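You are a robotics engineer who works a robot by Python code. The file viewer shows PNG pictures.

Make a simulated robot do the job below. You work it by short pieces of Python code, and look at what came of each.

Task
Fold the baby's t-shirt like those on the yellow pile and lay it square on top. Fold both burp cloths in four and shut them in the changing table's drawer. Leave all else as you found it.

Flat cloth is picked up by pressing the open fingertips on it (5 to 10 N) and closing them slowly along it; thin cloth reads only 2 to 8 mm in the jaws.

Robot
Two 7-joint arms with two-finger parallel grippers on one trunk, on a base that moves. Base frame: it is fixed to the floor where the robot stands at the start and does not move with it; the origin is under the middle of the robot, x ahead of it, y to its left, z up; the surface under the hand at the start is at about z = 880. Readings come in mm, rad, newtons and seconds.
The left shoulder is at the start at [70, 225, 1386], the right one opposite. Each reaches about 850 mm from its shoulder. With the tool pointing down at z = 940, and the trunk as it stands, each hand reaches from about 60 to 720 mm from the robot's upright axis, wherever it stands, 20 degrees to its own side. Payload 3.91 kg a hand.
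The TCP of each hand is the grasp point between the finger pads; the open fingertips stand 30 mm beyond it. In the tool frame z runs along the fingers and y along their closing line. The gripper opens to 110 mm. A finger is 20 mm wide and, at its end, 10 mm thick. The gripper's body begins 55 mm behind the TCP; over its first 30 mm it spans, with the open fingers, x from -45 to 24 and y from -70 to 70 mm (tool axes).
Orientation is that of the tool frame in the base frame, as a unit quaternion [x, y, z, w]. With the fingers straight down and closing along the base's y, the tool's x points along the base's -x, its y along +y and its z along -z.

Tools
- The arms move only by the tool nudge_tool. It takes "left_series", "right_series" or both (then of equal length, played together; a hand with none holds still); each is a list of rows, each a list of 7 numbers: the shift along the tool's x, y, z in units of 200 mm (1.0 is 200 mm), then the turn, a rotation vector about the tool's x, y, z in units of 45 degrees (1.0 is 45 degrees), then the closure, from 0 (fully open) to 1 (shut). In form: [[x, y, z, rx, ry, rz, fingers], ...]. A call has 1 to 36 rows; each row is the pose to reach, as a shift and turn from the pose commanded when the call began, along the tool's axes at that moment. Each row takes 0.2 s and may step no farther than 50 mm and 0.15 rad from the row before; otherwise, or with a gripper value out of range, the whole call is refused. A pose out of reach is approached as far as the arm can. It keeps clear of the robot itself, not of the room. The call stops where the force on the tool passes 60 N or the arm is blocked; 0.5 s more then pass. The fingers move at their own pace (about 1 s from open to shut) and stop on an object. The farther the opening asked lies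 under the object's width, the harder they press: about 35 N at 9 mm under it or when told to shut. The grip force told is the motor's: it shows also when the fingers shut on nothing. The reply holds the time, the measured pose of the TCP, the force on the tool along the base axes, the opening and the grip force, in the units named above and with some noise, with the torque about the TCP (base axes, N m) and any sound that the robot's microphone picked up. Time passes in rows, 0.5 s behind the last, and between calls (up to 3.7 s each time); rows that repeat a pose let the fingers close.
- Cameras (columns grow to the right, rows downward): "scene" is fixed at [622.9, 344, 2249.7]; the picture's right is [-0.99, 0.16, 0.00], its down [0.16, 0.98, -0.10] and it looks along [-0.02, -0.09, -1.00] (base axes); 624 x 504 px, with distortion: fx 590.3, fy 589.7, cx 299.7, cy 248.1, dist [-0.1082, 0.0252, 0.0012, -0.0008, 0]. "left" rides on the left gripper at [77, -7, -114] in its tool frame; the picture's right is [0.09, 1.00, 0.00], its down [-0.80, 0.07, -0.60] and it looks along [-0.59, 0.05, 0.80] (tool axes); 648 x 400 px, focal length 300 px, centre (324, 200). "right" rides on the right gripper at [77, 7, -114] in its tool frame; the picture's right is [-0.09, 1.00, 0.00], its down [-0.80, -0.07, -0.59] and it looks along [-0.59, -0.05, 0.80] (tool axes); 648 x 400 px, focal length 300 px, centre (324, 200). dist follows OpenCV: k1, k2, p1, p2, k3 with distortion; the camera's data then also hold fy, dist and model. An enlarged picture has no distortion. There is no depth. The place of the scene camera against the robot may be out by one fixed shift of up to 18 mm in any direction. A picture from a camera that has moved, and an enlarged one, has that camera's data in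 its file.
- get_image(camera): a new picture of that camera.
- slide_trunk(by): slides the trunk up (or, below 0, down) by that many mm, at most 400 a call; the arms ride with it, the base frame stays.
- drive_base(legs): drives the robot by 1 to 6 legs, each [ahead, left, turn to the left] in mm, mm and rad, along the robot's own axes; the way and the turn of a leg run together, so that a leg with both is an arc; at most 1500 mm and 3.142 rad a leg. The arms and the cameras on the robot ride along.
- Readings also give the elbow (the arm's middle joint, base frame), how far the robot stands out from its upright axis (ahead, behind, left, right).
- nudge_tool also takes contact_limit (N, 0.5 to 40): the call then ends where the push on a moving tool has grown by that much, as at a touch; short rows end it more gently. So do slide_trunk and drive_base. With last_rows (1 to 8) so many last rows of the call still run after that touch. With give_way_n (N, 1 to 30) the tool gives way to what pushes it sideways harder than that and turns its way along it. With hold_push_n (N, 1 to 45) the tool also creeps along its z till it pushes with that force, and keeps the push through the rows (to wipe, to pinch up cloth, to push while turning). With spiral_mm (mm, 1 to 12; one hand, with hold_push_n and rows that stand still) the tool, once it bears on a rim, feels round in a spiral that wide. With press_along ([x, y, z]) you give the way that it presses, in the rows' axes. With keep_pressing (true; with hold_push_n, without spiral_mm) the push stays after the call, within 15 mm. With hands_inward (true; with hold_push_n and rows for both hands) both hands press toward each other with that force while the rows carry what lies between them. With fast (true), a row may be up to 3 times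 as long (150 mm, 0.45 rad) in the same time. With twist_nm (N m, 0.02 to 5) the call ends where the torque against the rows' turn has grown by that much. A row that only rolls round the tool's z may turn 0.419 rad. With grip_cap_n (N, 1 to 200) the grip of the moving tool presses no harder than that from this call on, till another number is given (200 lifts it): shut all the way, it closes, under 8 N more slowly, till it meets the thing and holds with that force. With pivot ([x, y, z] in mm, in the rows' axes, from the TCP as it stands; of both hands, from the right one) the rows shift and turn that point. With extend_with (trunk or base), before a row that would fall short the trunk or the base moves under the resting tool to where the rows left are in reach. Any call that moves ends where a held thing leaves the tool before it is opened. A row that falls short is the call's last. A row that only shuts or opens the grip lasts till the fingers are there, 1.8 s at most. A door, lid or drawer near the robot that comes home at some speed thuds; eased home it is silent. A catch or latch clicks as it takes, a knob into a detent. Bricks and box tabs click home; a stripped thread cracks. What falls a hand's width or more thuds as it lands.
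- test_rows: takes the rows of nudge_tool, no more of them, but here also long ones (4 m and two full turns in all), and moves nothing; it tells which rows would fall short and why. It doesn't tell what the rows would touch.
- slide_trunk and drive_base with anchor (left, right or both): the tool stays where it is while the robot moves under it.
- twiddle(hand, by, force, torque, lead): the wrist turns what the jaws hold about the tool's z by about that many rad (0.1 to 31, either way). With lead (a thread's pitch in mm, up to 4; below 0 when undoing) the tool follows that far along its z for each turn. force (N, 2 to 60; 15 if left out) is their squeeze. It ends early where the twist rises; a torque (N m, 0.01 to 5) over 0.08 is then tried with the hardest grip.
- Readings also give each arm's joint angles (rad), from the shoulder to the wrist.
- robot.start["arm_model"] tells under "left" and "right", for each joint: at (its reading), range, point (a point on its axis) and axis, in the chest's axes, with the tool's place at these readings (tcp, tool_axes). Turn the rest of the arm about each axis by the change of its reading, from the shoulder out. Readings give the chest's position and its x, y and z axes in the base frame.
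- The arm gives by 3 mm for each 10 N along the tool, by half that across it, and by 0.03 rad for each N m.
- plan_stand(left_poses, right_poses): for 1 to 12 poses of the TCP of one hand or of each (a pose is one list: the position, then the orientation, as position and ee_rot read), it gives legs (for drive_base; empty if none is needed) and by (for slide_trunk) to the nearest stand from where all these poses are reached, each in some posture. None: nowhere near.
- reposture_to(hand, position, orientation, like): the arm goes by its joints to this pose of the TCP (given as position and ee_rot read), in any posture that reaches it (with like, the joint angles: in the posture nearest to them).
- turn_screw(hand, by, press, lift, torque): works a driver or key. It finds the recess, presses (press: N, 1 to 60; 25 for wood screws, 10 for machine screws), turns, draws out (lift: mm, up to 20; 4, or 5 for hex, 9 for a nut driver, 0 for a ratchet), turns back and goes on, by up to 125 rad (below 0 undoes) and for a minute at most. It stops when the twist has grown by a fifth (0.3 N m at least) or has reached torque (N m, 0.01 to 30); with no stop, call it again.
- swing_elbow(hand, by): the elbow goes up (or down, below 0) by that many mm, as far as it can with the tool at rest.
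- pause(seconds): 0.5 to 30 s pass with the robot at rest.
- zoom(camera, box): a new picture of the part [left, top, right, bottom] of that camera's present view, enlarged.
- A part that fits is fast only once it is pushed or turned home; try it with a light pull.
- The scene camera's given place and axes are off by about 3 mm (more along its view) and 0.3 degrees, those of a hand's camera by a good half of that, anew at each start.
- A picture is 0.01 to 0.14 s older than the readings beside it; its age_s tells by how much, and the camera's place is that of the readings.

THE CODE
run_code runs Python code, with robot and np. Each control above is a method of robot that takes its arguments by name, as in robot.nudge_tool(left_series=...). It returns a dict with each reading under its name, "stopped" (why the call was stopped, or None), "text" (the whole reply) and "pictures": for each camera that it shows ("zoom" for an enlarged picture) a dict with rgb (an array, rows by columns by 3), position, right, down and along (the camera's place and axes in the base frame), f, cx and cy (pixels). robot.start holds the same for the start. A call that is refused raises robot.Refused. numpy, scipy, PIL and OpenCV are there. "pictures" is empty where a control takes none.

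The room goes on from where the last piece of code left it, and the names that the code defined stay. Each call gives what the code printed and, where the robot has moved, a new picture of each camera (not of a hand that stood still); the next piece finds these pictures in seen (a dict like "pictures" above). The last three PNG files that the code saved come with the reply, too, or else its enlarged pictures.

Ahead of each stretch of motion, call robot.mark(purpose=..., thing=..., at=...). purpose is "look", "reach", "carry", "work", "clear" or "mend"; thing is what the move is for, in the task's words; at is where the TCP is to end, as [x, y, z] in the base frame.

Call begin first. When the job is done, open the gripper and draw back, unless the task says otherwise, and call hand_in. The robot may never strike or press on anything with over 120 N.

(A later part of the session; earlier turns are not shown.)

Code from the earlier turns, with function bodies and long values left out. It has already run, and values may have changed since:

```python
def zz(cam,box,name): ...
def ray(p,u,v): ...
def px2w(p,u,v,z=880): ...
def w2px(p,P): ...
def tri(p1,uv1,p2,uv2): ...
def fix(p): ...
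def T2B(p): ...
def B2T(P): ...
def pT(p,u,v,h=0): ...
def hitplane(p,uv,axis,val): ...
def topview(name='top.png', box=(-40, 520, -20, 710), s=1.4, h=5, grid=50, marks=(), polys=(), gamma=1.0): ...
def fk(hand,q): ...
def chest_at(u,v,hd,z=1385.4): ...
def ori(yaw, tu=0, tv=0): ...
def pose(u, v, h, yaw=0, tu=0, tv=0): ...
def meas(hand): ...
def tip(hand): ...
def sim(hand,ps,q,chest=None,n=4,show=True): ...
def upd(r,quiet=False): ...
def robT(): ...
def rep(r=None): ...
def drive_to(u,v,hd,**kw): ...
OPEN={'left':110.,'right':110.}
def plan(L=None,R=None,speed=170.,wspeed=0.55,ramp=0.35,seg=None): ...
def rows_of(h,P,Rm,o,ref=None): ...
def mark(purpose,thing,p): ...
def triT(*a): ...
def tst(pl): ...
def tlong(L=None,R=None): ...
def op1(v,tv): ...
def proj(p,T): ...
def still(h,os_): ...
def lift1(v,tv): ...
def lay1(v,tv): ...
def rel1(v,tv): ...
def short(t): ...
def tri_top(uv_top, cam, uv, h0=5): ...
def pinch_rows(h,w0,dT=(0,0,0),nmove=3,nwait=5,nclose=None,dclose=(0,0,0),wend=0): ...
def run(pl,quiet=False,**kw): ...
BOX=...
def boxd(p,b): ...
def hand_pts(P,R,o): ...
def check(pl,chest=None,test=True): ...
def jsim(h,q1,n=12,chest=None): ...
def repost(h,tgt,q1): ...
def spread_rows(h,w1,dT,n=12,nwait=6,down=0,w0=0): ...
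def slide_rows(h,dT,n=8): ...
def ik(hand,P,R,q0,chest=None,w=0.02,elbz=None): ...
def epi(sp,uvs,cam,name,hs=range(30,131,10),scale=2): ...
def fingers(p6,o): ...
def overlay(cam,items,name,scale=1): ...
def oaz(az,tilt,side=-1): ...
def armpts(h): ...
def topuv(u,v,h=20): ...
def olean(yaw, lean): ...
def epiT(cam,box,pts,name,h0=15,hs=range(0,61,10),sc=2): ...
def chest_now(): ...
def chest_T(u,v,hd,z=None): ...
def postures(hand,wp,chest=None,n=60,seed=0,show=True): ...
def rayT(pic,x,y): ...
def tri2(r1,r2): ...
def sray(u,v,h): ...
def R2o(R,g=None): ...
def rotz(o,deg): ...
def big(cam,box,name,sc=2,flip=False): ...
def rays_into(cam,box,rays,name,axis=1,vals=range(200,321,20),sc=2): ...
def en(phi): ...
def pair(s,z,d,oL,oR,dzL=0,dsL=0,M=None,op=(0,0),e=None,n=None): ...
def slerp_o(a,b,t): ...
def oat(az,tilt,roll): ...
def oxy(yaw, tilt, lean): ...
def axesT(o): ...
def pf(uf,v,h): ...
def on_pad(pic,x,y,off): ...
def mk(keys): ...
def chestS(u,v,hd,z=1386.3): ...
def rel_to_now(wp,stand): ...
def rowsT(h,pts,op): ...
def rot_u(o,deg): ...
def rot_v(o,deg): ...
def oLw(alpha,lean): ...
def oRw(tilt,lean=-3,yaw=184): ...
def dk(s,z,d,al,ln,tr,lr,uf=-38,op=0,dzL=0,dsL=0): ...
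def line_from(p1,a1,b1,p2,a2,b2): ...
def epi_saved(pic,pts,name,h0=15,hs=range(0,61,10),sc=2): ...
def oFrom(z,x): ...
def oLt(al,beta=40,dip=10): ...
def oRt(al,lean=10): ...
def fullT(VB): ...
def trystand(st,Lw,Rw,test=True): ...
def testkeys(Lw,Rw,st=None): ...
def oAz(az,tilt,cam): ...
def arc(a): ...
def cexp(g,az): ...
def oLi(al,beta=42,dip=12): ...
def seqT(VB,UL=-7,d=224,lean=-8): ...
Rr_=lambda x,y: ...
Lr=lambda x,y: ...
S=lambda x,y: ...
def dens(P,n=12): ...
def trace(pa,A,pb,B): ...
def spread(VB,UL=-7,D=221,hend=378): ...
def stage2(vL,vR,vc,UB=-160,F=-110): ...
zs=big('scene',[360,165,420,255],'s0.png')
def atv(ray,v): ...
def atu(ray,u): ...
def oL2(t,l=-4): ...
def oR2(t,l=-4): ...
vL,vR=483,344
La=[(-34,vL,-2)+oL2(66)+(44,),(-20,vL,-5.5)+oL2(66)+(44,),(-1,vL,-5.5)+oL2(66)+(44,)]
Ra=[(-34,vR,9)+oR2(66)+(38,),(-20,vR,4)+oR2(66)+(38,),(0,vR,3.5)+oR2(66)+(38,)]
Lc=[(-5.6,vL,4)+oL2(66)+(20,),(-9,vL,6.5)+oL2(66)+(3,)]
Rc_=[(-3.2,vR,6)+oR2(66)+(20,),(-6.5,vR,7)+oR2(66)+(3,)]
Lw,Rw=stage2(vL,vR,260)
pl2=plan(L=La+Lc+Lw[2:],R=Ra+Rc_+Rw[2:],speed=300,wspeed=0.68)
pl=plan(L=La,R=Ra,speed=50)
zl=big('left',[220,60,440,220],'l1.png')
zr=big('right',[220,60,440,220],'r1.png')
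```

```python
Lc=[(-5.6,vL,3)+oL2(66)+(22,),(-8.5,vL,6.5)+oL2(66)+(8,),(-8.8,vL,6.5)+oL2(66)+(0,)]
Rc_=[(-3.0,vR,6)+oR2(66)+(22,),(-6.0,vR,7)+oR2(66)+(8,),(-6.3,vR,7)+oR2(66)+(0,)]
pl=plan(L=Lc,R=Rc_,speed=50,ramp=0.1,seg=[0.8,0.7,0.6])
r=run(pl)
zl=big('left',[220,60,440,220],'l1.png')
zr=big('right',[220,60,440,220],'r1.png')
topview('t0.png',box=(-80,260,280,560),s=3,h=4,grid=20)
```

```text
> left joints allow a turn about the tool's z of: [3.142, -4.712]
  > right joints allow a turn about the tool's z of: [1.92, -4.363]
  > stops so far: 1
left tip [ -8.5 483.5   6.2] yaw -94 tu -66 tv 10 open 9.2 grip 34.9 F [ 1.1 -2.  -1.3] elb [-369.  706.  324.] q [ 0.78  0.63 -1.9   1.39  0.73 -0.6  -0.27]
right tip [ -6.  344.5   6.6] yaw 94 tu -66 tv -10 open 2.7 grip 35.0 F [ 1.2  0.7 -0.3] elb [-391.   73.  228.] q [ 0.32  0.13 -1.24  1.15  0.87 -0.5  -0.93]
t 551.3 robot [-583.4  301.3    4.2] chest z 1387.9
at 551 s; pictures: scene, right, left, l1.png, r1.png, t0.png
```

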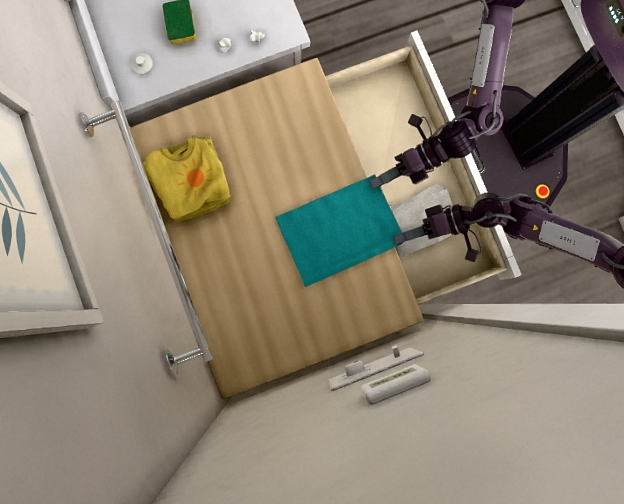

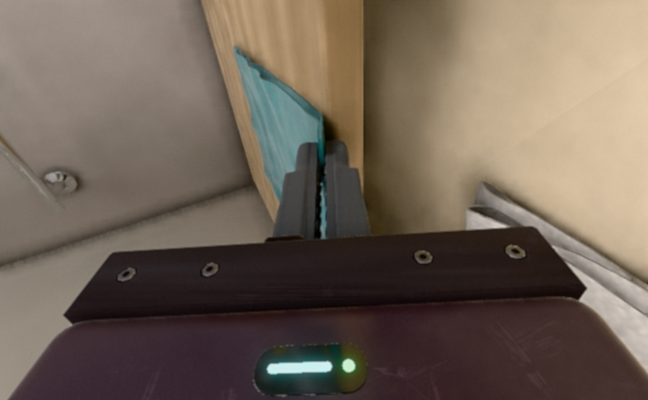

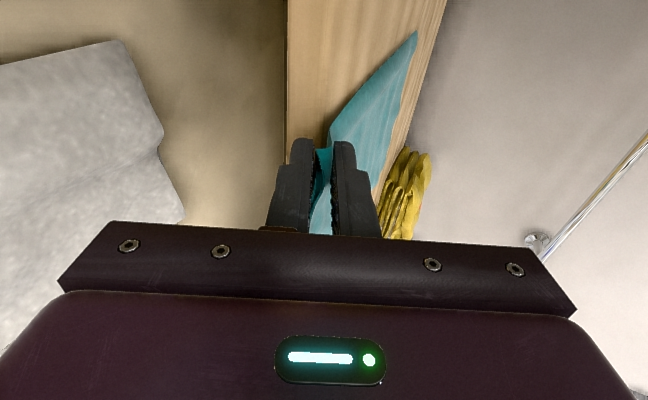

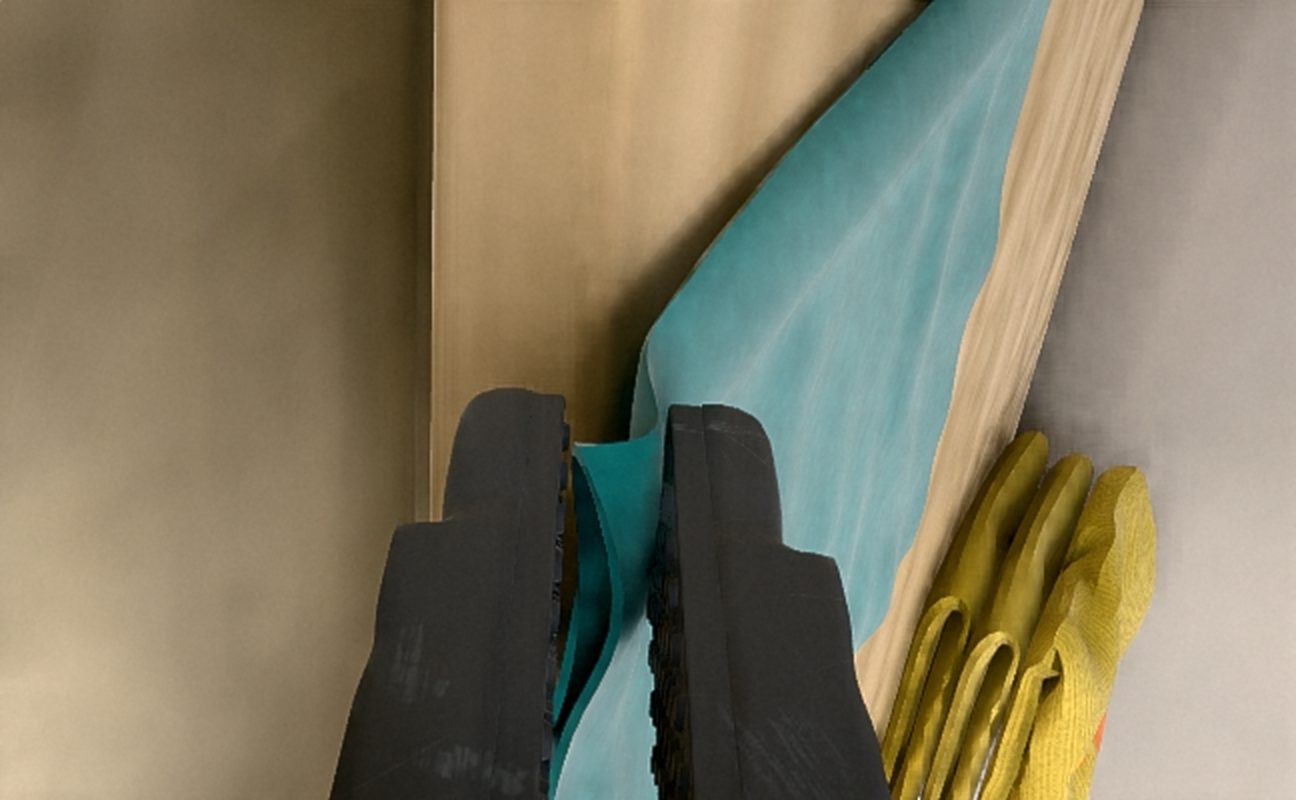

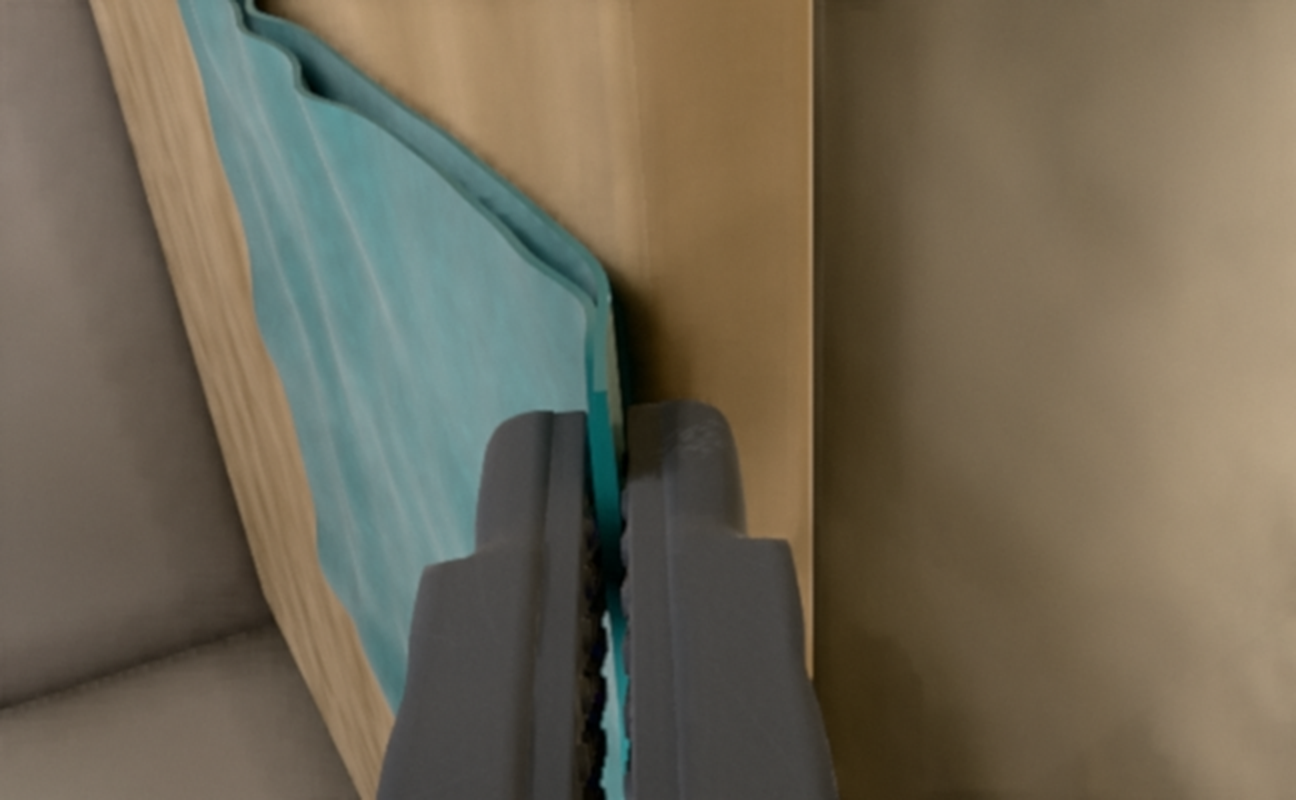

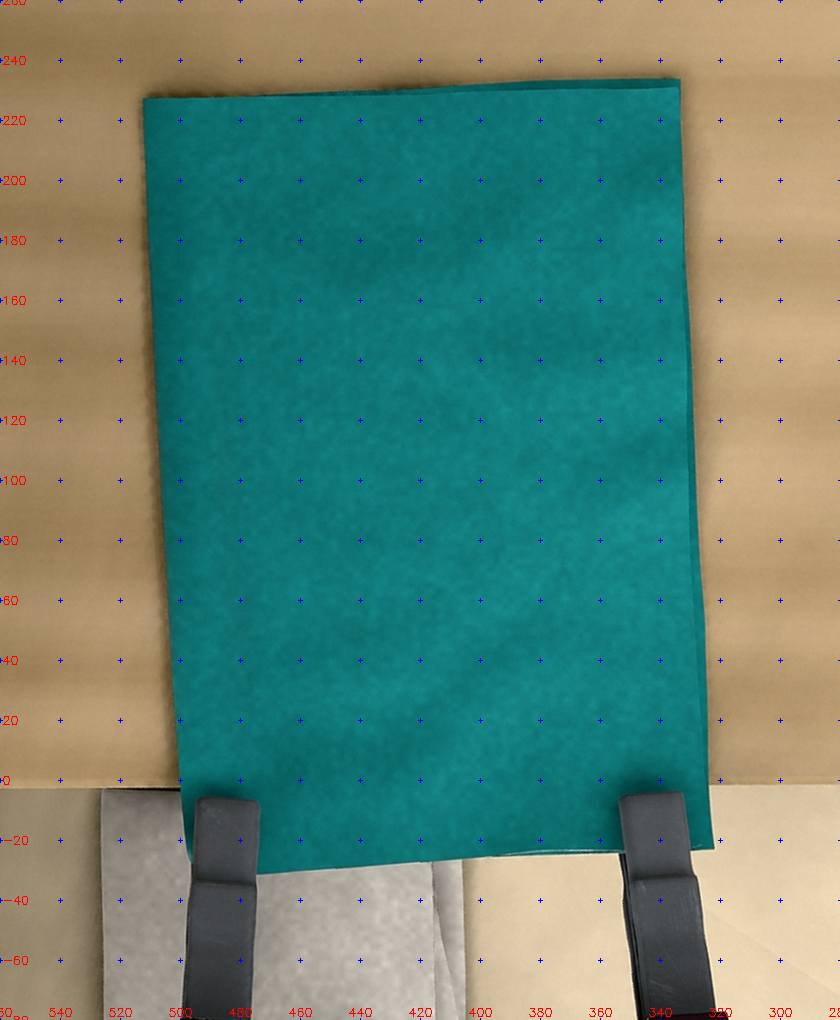

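```python
vL=472
Lc=[(-7.5,483,8)+oL2(66)+(16,),(-7.2,482.5,8)+oL2(66)+(16,),(-7.2,vL,8)+oL2(66)+(16,),(-8.3,vL,7.5)+oL2(66)+(6,),(-8.5,vL,7.5)+oL2(66)+(0,)]
OPEN['left']=12.
pl=plan(L=Lc,speed=50,ramp=0.1,seg=[0.2,0.4,0.5,0.5,0.5])
if check(pl):
    mark('mend','teal burp cloth, left grip',Lc[-1])
    r=run(pl)
    zl=big('left',[220,60,440,220],'l1.png')
    topview('t0.png',box=(-80,260,280,560),s=3,h=4,grid=20)
else: OPEN['left']=0.
```

```text
left 11 rows; err [0. 0.] table 1000000000 {'drawerfront': (67, 'wrist', 10)} end elbow [-363.  700.  321.] q [ 0.77  0.6  -1.89  1.38  0.73 -0.61 -0.28]
between arms (43, 'wrist', 'wrist', 5)
every row is in reach
  > left joints allow a turn about the tool's z of: [3.316, -4.712]
  > stops so far: 1
left tip [ -8.7 472.1   7.3] yaw -94 tu -66 tv 10 open 3.1 grip 35.0 F [ 2.2 -1.3  0.3] elb [-366.  702.  321.] q [ 0.77  0.61 -1.89  1.39  0.73 -0.62 -0.29]
right tip [ -6.  344.4   6.7] yaw 94 tu -66 tv -10 open 2.7 grip 35.4 F [ 1.2  0.7 -0.3] elb [-391.   73.  228.] q [ 0.32  0.13 -1.24  1.15  0.87 -0.5  -0.93]
t 555.2 robot [-583.4  301.3    4.2] chest z 1387.9
at 555 s; pictures: scene, left, l1.png, t0.png
```

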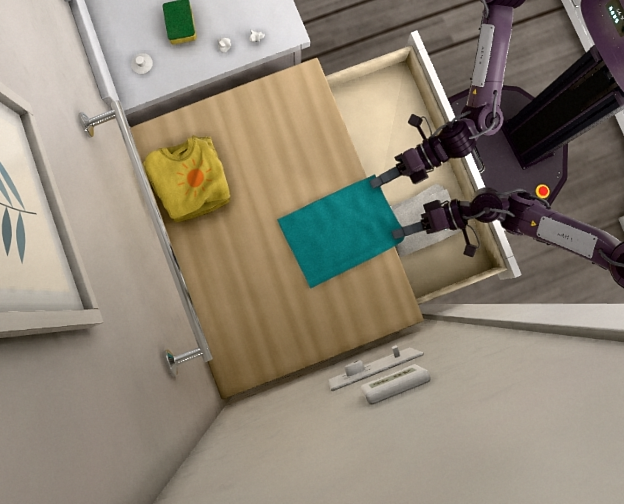

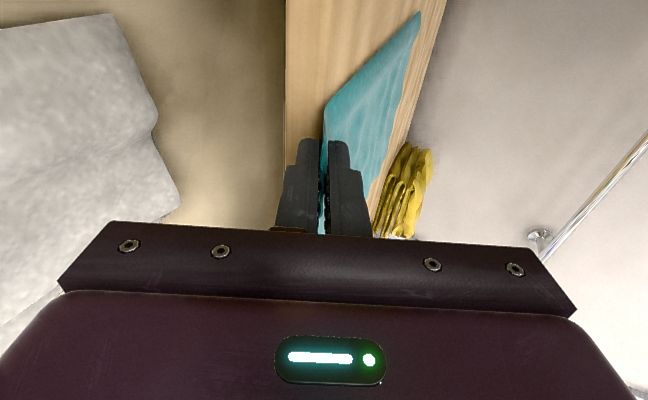

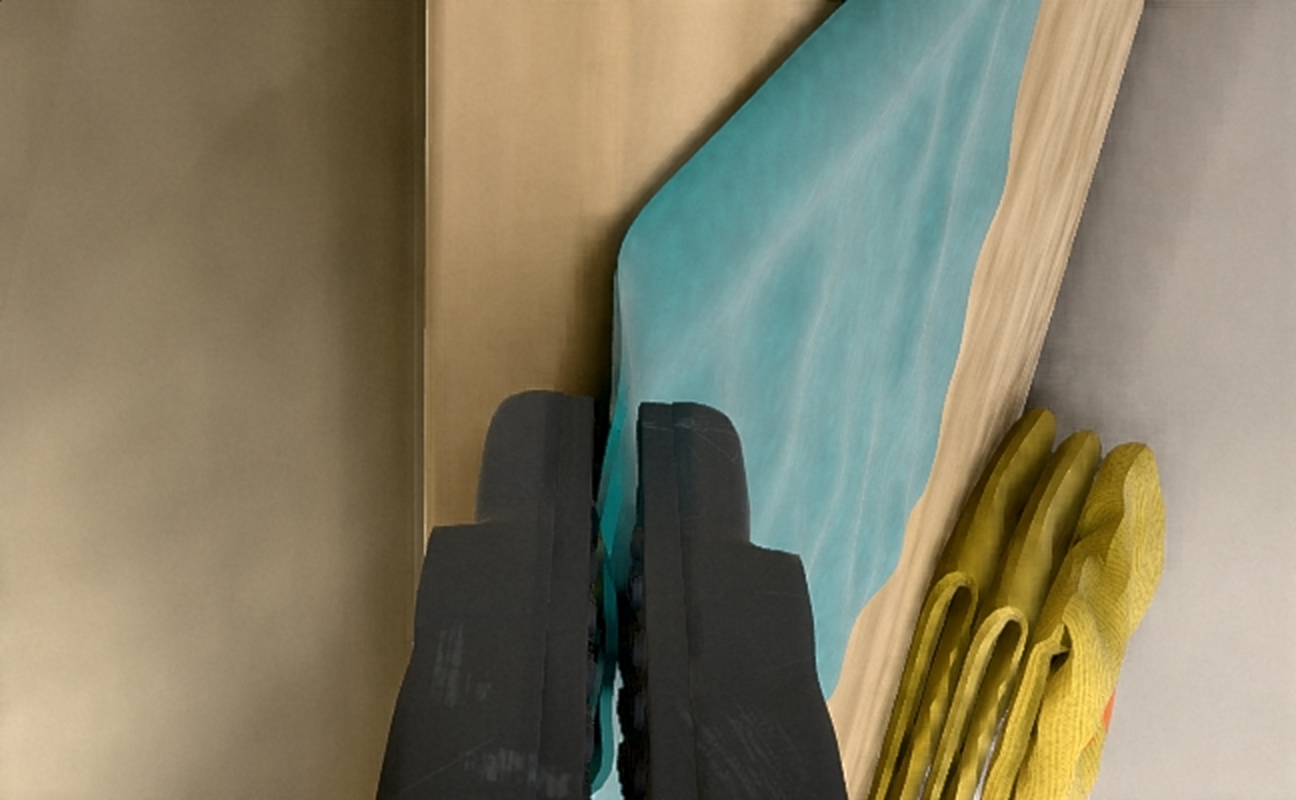

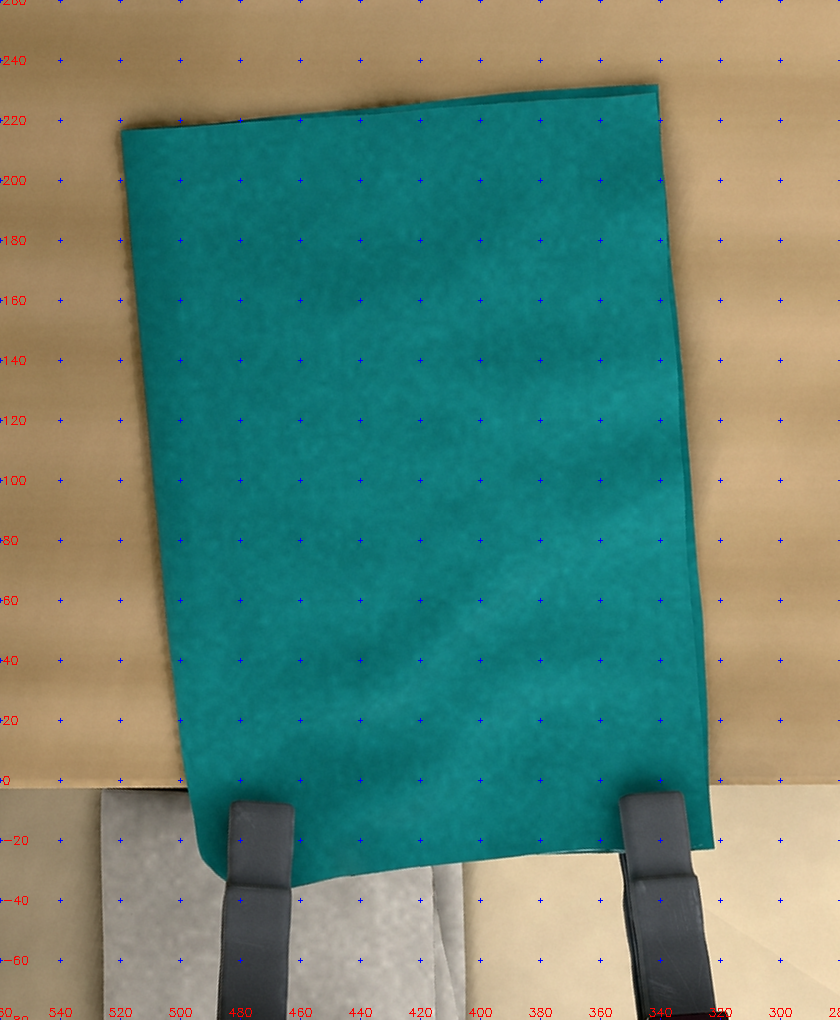

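```python
FL=-110; UB=-160; VC=262
def pair(u,v,h,t,k=1.0,dirdeg=0,op=0,ds=3.75,du=0):
    # dirdeg: direction of the cloth below the grips, from straight down toward +u
    a=np.radians(dirdeg); d=np.array([np.sin(a),0,-np.cos(a)])
    c=np.array([u,v,h],float); o=np.array([du,63.75,0])+k*ds*d
    return tuple(c+o)+oL2(t,-4-4.7*k)+(op,), tuple(c-o)+oR2(t,-4+3*k)+(op,)
ks=[pair(-10,408,45,60,0.3,70),pair(-8,408,125,46,0.8,30),pair(-12,406,222,32,1,5),pair(-55,385,238,25),pair(UB+35,VC+35,FL+315,22),pair(UB-18,VC,FL+262,22)]
L=[a for a,b in ks]; R=[b for a,b in ks]
pl=plan(L=L,R=R,speed=120,ramp=0.6,seg=[None,None,None,0.8,None,1.1])
if check(pl):
    mark('carry','teal burp cloth',L[-1])
    r=run(pl)
```

```text
left 27 rows; err [0. 0.] table 1000000000 {} end elbow [-250.  650.  488.] q [ 1.51  0.39 -1.83  2.06 -1.18 -0.56  1.49]
right 27 rows; err [0. 0.] table 1000000000 {} end elbow [-438.  -73.  259.] q [ 0.12  0.62 -0.89  2.32  0.93 -1.74 -1.4 ]
between arms (43, 'wrist', 'wrist', 0)
every row is in reach
  > left joints allow a turn about the tool's z of: [4.887, -1.571]
  > right joints allow a turn about the tool's z of: [0.524, -2.269]
  > stops so far: 1
left tip [-178.1  325.1  147. ] yaw -93 tu -22 tv 9 open 3.1 grip 34.7 F [ 0.8 -1.6 -1.3] elb [-253.  650.  484.] q [ 1.49  0.39 -1.81  2.07 -1.19 -0.58  1.49]
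right tip [-178.7  198.6  156.5] yaw 90 tu -22 tv -1 open 2.7 grip 34.7 F [ 1.2  0.9 -0.4] elb [-434.  -75.  263.] q [ 0.14  0.63 -0.92  2.32  0.93 -1.76 -1.37]
t 561.7 robot [-583.4  301.3    4.2] chest z 1388.0
at 562 s; pictures: scene, right, left
```

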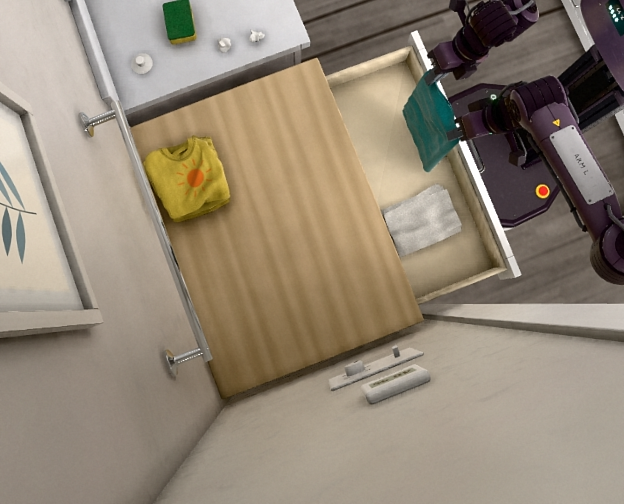

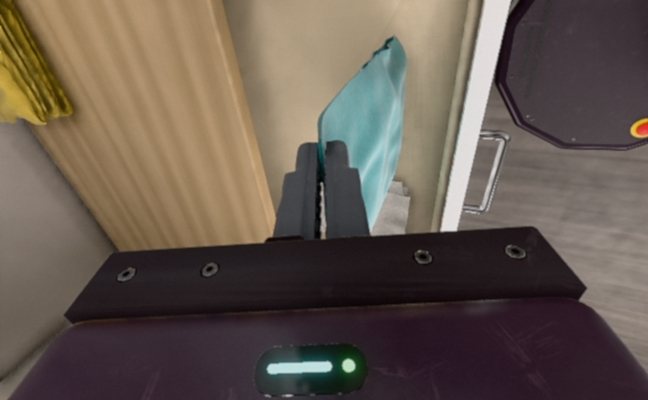

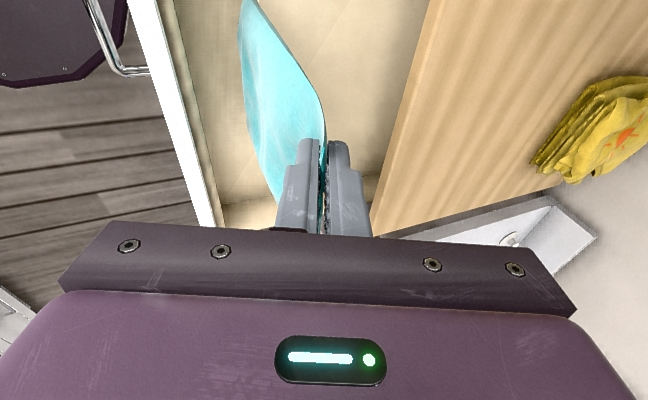

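```python
zs=big('scene',[385,65,485,185],'s0.png')
zr=big('right',[300,10,440,150],'r1.png')
zl=big('left',[190,0,370,220],'l1.png')
```

```text
at 562 s; pictures: s0.png, r1.png, l1.png
```

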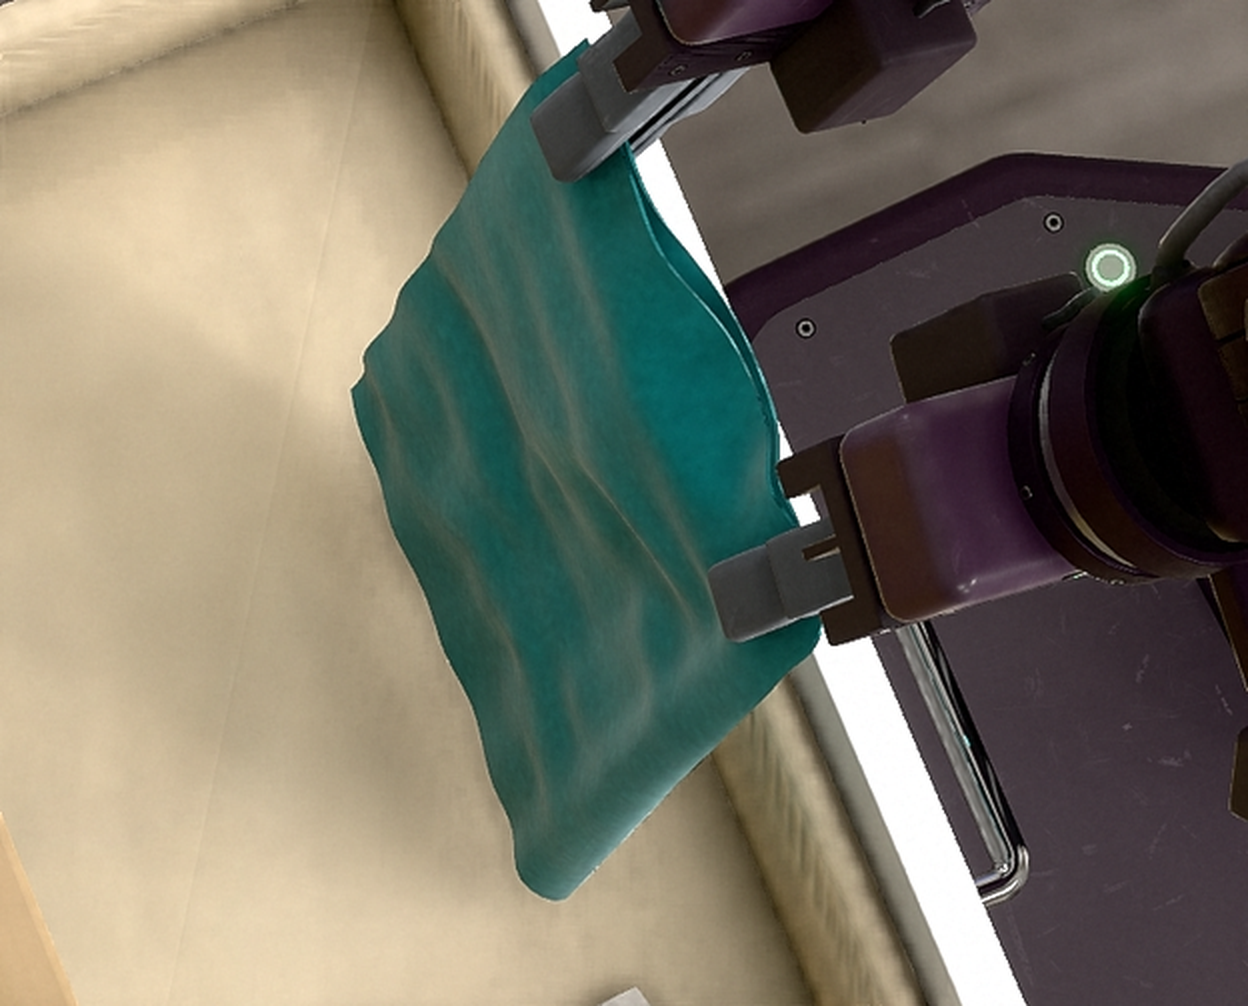

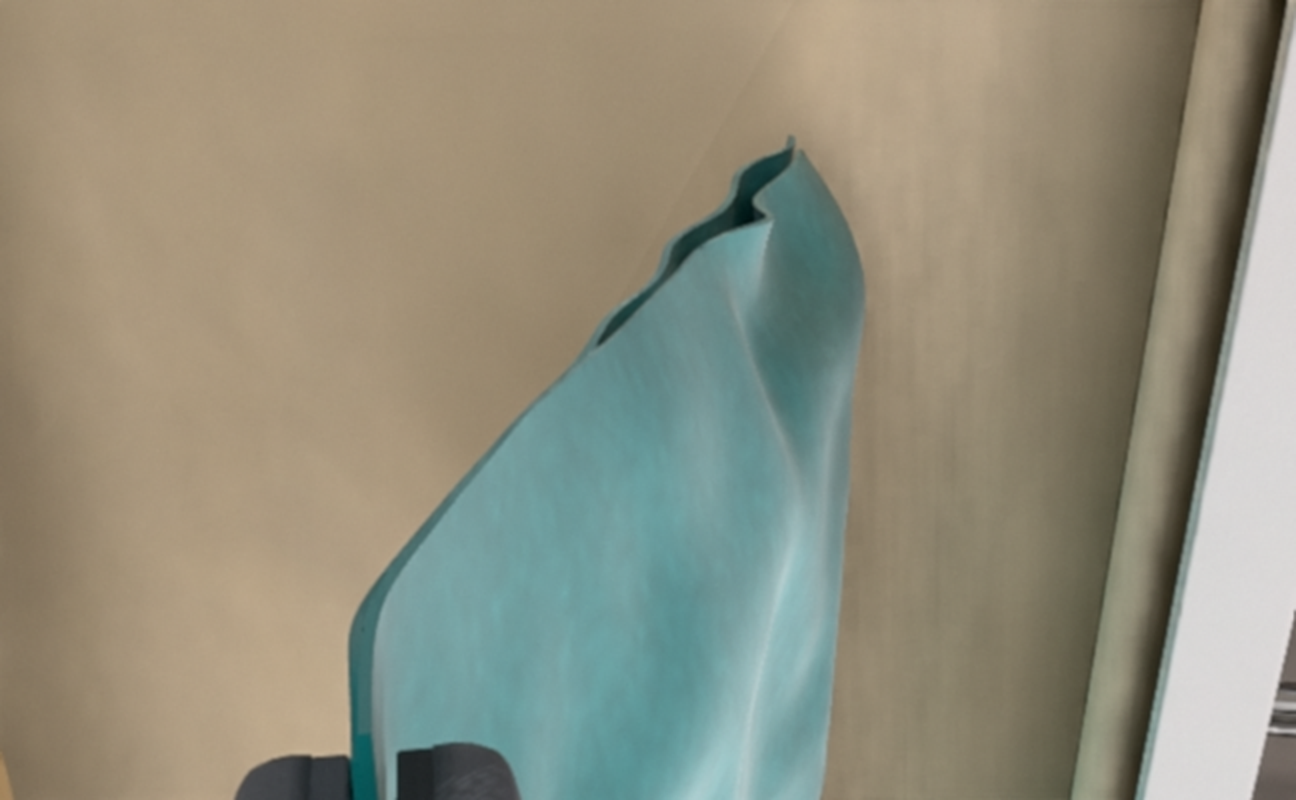

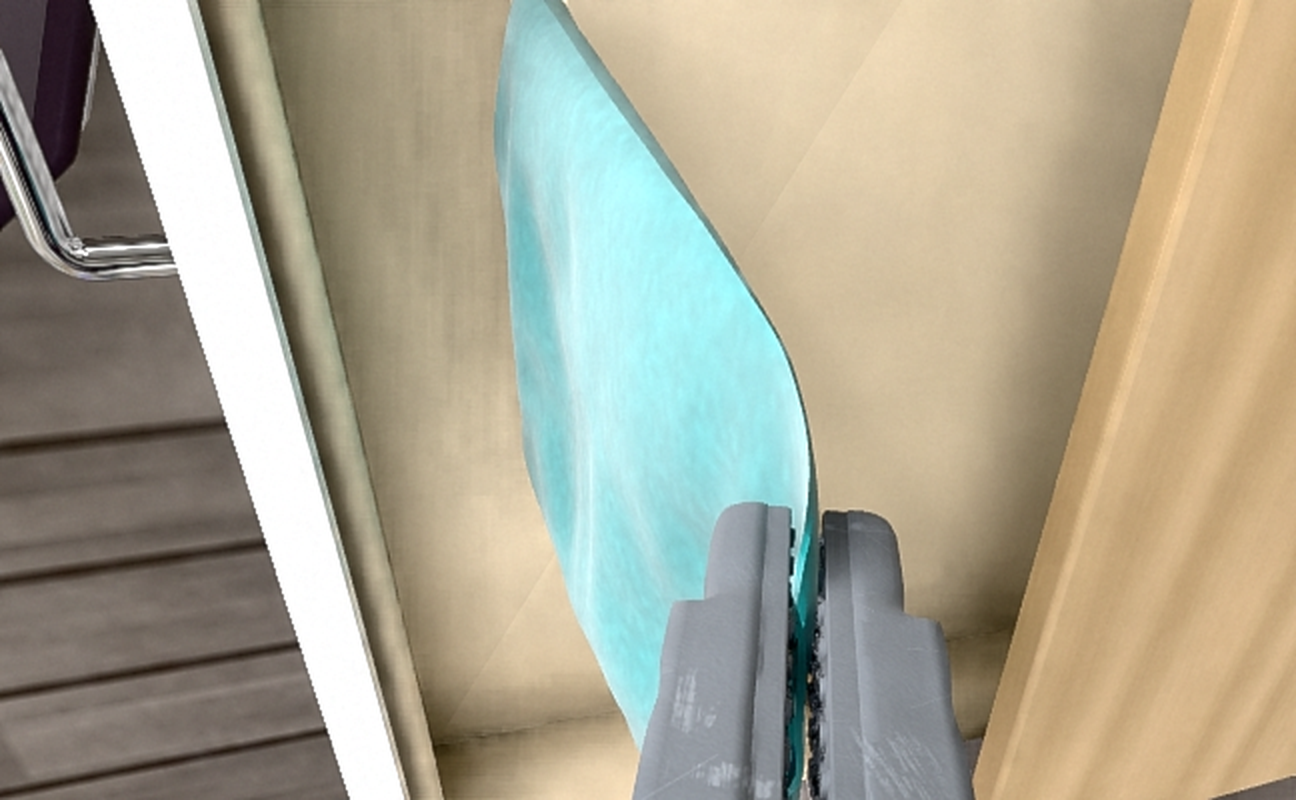

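```python
X,e=tri2(rayT(zr,791/2,136/2),rayT(zs,351/2,390/2)); print('open bottom corner',X.round(1),round(e,1))
X,e=tri2(rayT(zr,738/2,172/2),rayT(zs,364/2,358/2)); print('kink',X.round(1),round(e,1))
print(pT(zr,802/2,150/2,-78).round(1),pT(zr,863/2,280/2,-79).round(1))
for px in [(516,860),(556,900),(480,730),(420,585),(385,500)]: print(px,pT(zs,px[0]/2,px[1]/2,-80).round(1))
print('white corner',pT(zs,637/2,990/2,-105).round(1))
```

```text
open bottom corner [-168.9  178.8  -79.8] 1.4
kink [-166.4  179.   -46.6] 0.7
[-171.9  181.5  -78. ] [-184.6  204.5  -79. ]
(516, 860) [-160.6  335.   -80. ]
(556, 900) [-167.4  351.1  -80. ]
(480, 730) [-165.5  293.   -80. ]
(420, 585) [-165.3  243.7  -80. ]
(385, 500) [-165.2  214.7  -80. ]
white corner [-187.6  383.4 -105. ]
at 562 s; pictures: none, as the robot has not moved
```

```python
ks=[pair(-172,VC,FL+237,22),pair(-150,VC,FL+220,20),pair(-118,VC,FL+192,18),pair(-70,VC,FL+150,17),pair(-22,VC,FL+108,17)]
L=[a for a,b in ks]; R=[b for a,b in ks]
pl=plan(L=L,R=R,speed=90,ramp=0.5)
if check(pl):
    mark('work','teal burp cloth, second fold',L[-1])
    r=run(pl)
    topview('t0.png',box=(-260,20,120,420),s=3,h=-107,grid=20)
```

```text
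left 15 rows; err [0. 0.] table 88 {} end elbow [-245.  578.  414.] q [ 1.27  0.14 -1.96  1.13 -0.75 -0.23  0.87]
right 15 rows; err [0. 0.] table 100 {} end elbow [-430.  133.  220.] q [ 0.16 -0.14 -0.2   1.44  0.62 -1.27 -1.91]
between arms (47, 'wrist', 'wrist', 0)
every row is in reach
  > left joints allow a turn about the tool's z of: [4.363, -4.014]
  > right joints allow a turn about the tool's z of: [0.0, -4.189]
  > stops so far: 1
left tip [-22.9 326.6  -5.3] yaw -93 tu -17 tv 9 open 3.1 grip 35.0 F [ 2.3 -0.5 -0.8] elb [-249.  582.  413.] q [ 1.26  0.15 -1.93  1.14 -0.77 -0.26  0.85]
right tip [-22.2 200.1   1.6] yaw 91 tu -17 tv -1 open 2.7 grip 34.6 F [-0.4 -1.3  0.3] elb [-437.  136.  220.] q [ 0.14 -0.14 -0.2   1.46  0.61 -1.27 -1.92]
t 565.2 robot [-583.4  301.3    4.2] chest z 1388.3
at 565 s; pictures: scene, right, left, t0.png
```

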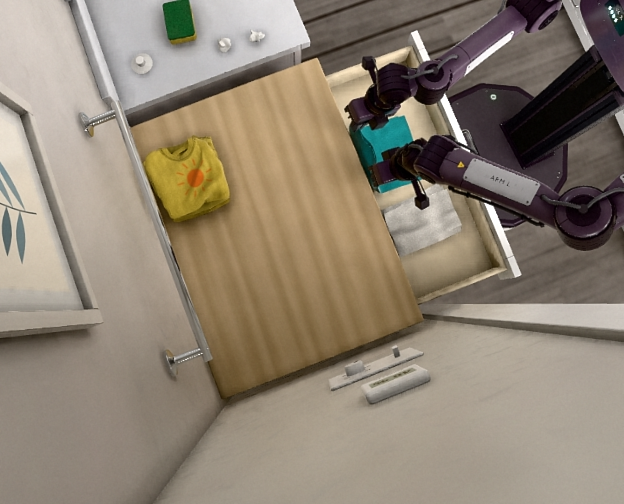

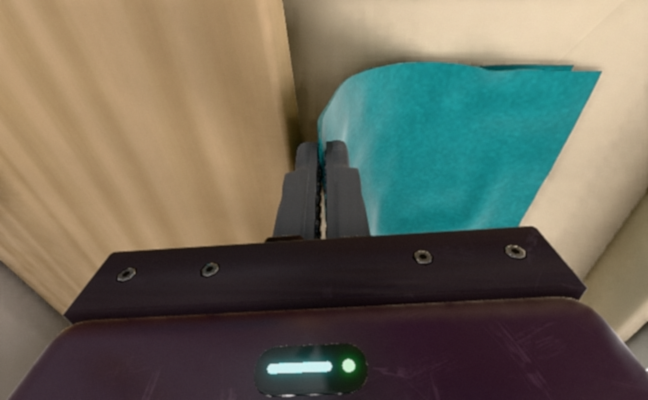

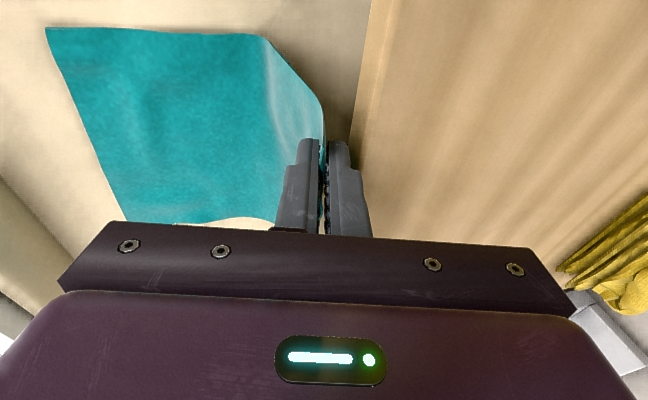

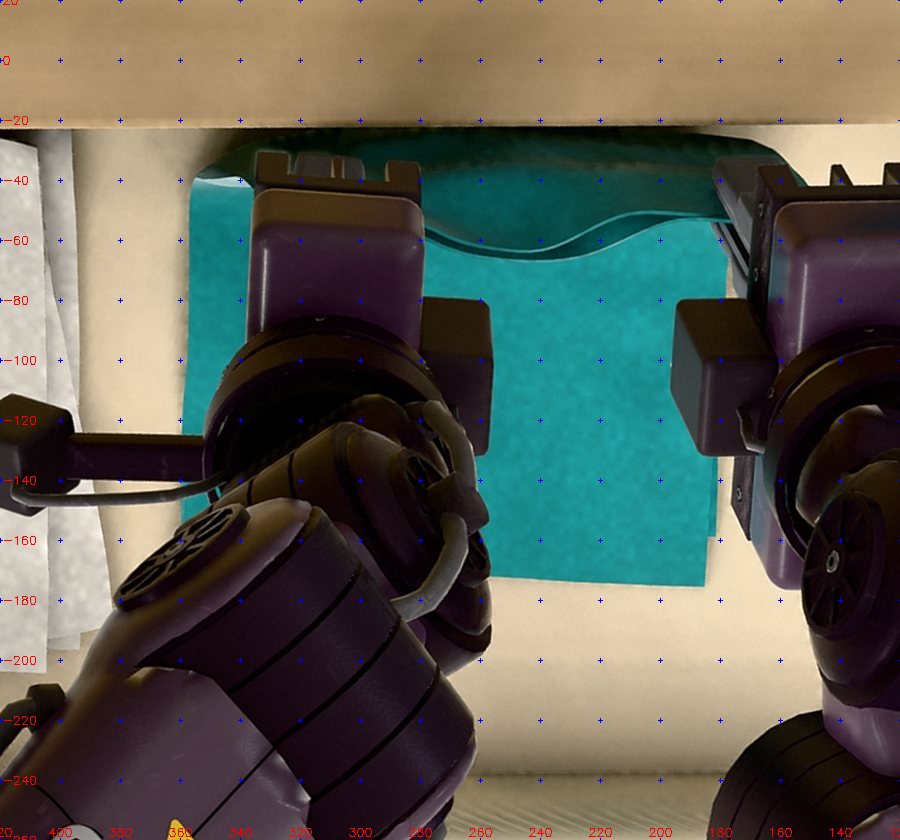

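```python
pL=robot.get_image(camera='left')['pictures']['left']; pR=robot.get_image(camera='right')['pictures']['right']
for h in (-109,-106,-103): print(h,'L corner',pT(pL,46,27,h).round(1),'edge',pT(pL,100,163,h).round(1),'R inner',pT(pR,601,72,h).round(1),'R outer',pT(pR,573,66,h).round(1),'edge',pT(pR,521,224,h).round(1),'bend L',pT(pL,255,35,h).round(1),'R',pT(pR,420,63,h).round(1))
zr=big('right',[300,30,620,230],'r1.png')
zl=big('left',[30,10,350,230],'l1.png')
```

```text
-109 L corner [-162.8  358.8 -109. ] edge [-173.3  261.9 -109. ] R inner [-175.7  187.7 -109. ] R outer [-159.3  184.  -109. ] edge [-167.8  321.1 -109. ] bend L [ -45.3  354.6 -109. ] R [ -63.7  181.1 -109. ]
-106 L corner [-161.5  359.7 -106. ] edge [-171.9  264.1 -106. ] R inner [-174.4  186.9 -106. ] R outer [-158.2  183.2 -106. ] edge [-166.6  318.6 -106. ] bend L [ -45.6  355.5 -106. ] R [ -63.8  180.3 -106. ]
-103 L corner [-160.3  360.5 -103. ] edge [-170.5  266.2 -103. ] R inner [-173.1  186.1 -103. ] R outer [-157.1  182.4 -103. ] edge [-165.4  316.2 -103. ] bend L [ -45.9  356.4 -103. ] R [ -63.9  179.6 -103. ]
at 565 s; pictures: r1.png, l1.png
```

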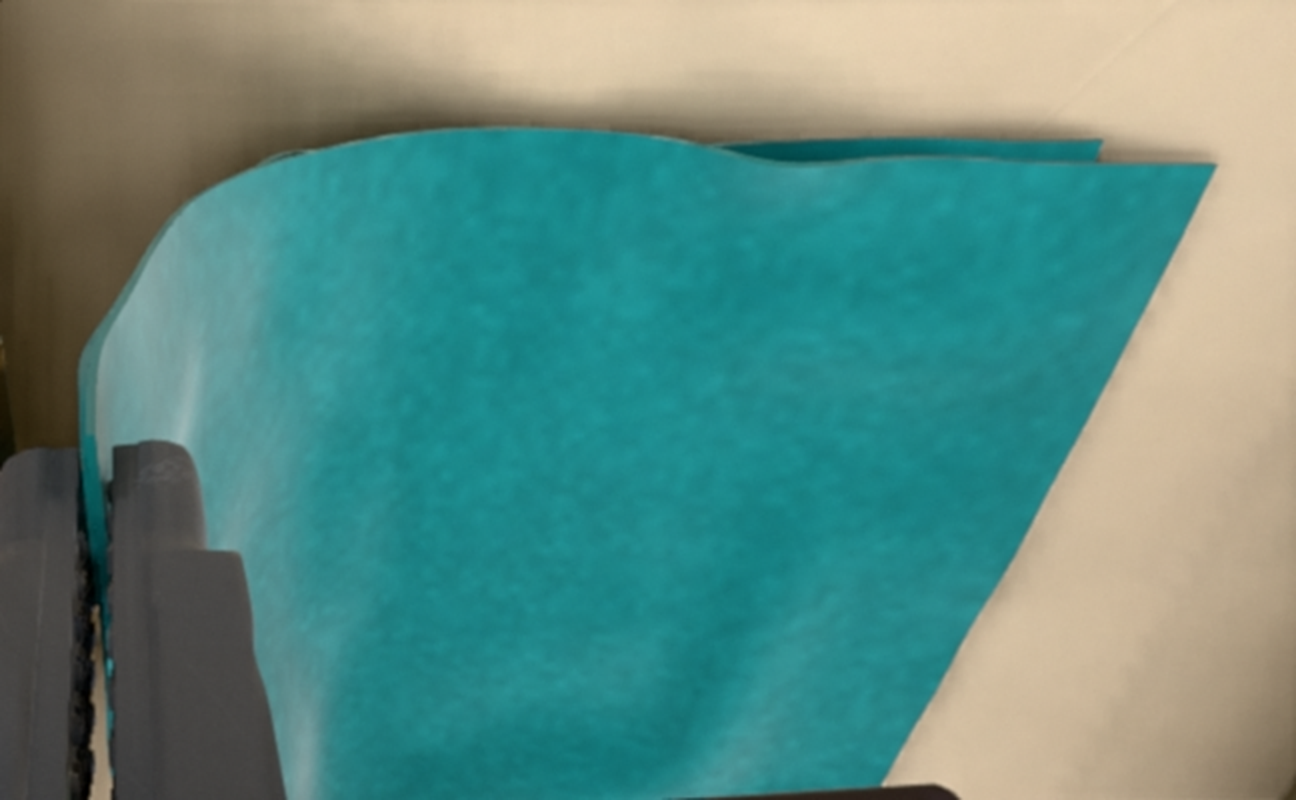

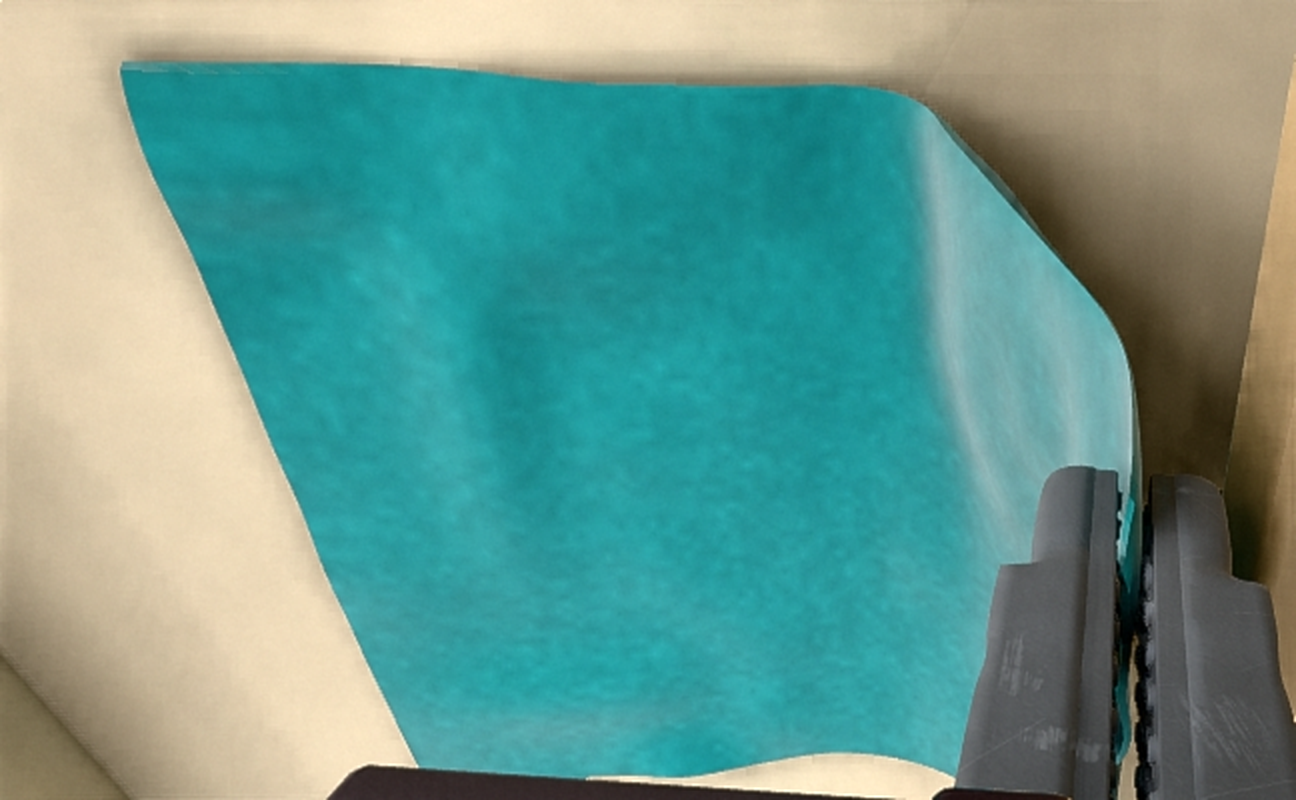

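```python
def pair2(u,v,h,tl,tr,dirdeg,du,op=0,dh=0):
    a,_=pair(u,v,h-dh,tl,1,dirdeg,op,du=du); _,b=pair(u,v,h+dh,tr,1,dirdeg,op,du=du); return a,b
ks=[pair2(-41,264,FL+97,22,21,10,0.5),pair2(-76,266,FL+75,28,26,35,1.5),pair2(-111,268,FL+49,32,28,60,2.5),pair2(-136,268.7,FL+31,33,28,80,3,dh=1)]
L=[a for a,b in ks]; R=[b for a,b in ks]
print(np.round(L[-1],1),np.round(R[-1],1))
BOX['drawerfront']=((-270,10,-130),(-249,672,-25)); BOX['drawerwall']=((-250,40,-130),(-236,650,-55))
pl=plan(L=L,R=R,speed=70,ramp=0.6)
if check(pl):
    mark('work','teal burp cloth, second fold',L[-1])
    r=run(pl)
    topview('t0.png',box=(-260,20,120,420),s=3,h=-100,grid=20)
```

```text
[-129.3  332.4  -80.7  -92.6  -32.7    9.2    0. ] [-142.7  205.   -77.3   90.2  -28.    -1.     0. ]
left 14 rows; err [0. 0.] table 88 {'drawerfront': (23, 'hand', 13), 'handle': (53, 'hand', 13), 'drawerwall': (18, 'hand', 13)} end elbow [-273.  608.  366.] q [ 1.1   0.24 -2.24  1.45 -0.21 -0.76  0.79]
right 14 rows; err [0. 0.] table 99 {'drawerfront': (15, 'hand', 13), 'drawerwall': (25, 'hand', 13)} end elbow [-578.  141.  228.] q [-0.35 -0.2  -0.19  1.64  0.42 -0.77 -1.83]
between arms (48, 'hand', 'hand', 0)
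every row is in reach
  > left joints allow a turn about the tool's z of: [4.189, -4.538]
  > right joints allow a turn about the tool's z of: [0.0, -4.363]
  > stops so far: 1
left tip [-129.2  332.   -81.4] yaw -94 tu -33 tv 10 open 3.1 grip 35.1 F [ 2.1 -1.7 -0.4] elb [-282.  614.  359.] q [ 1.07  0.26 -2.2   1.45 -0.2  -0.77  0.74]
right tip [-142.3  204.   -76.8] yaw 90 tu -28 tv -1 open 2.7 grip 34.8 F [ 1.1 -1.   1.1] elb [-576.  112.  222.] q [-0.34 -0.1  -0.26  1.65  0.41 -0.81 -1.69]
t 569.1 robot [-583.4  301.3    4.2] chest z 1387.9
at 569 s; pictures: scene, right, left, t0.png
```

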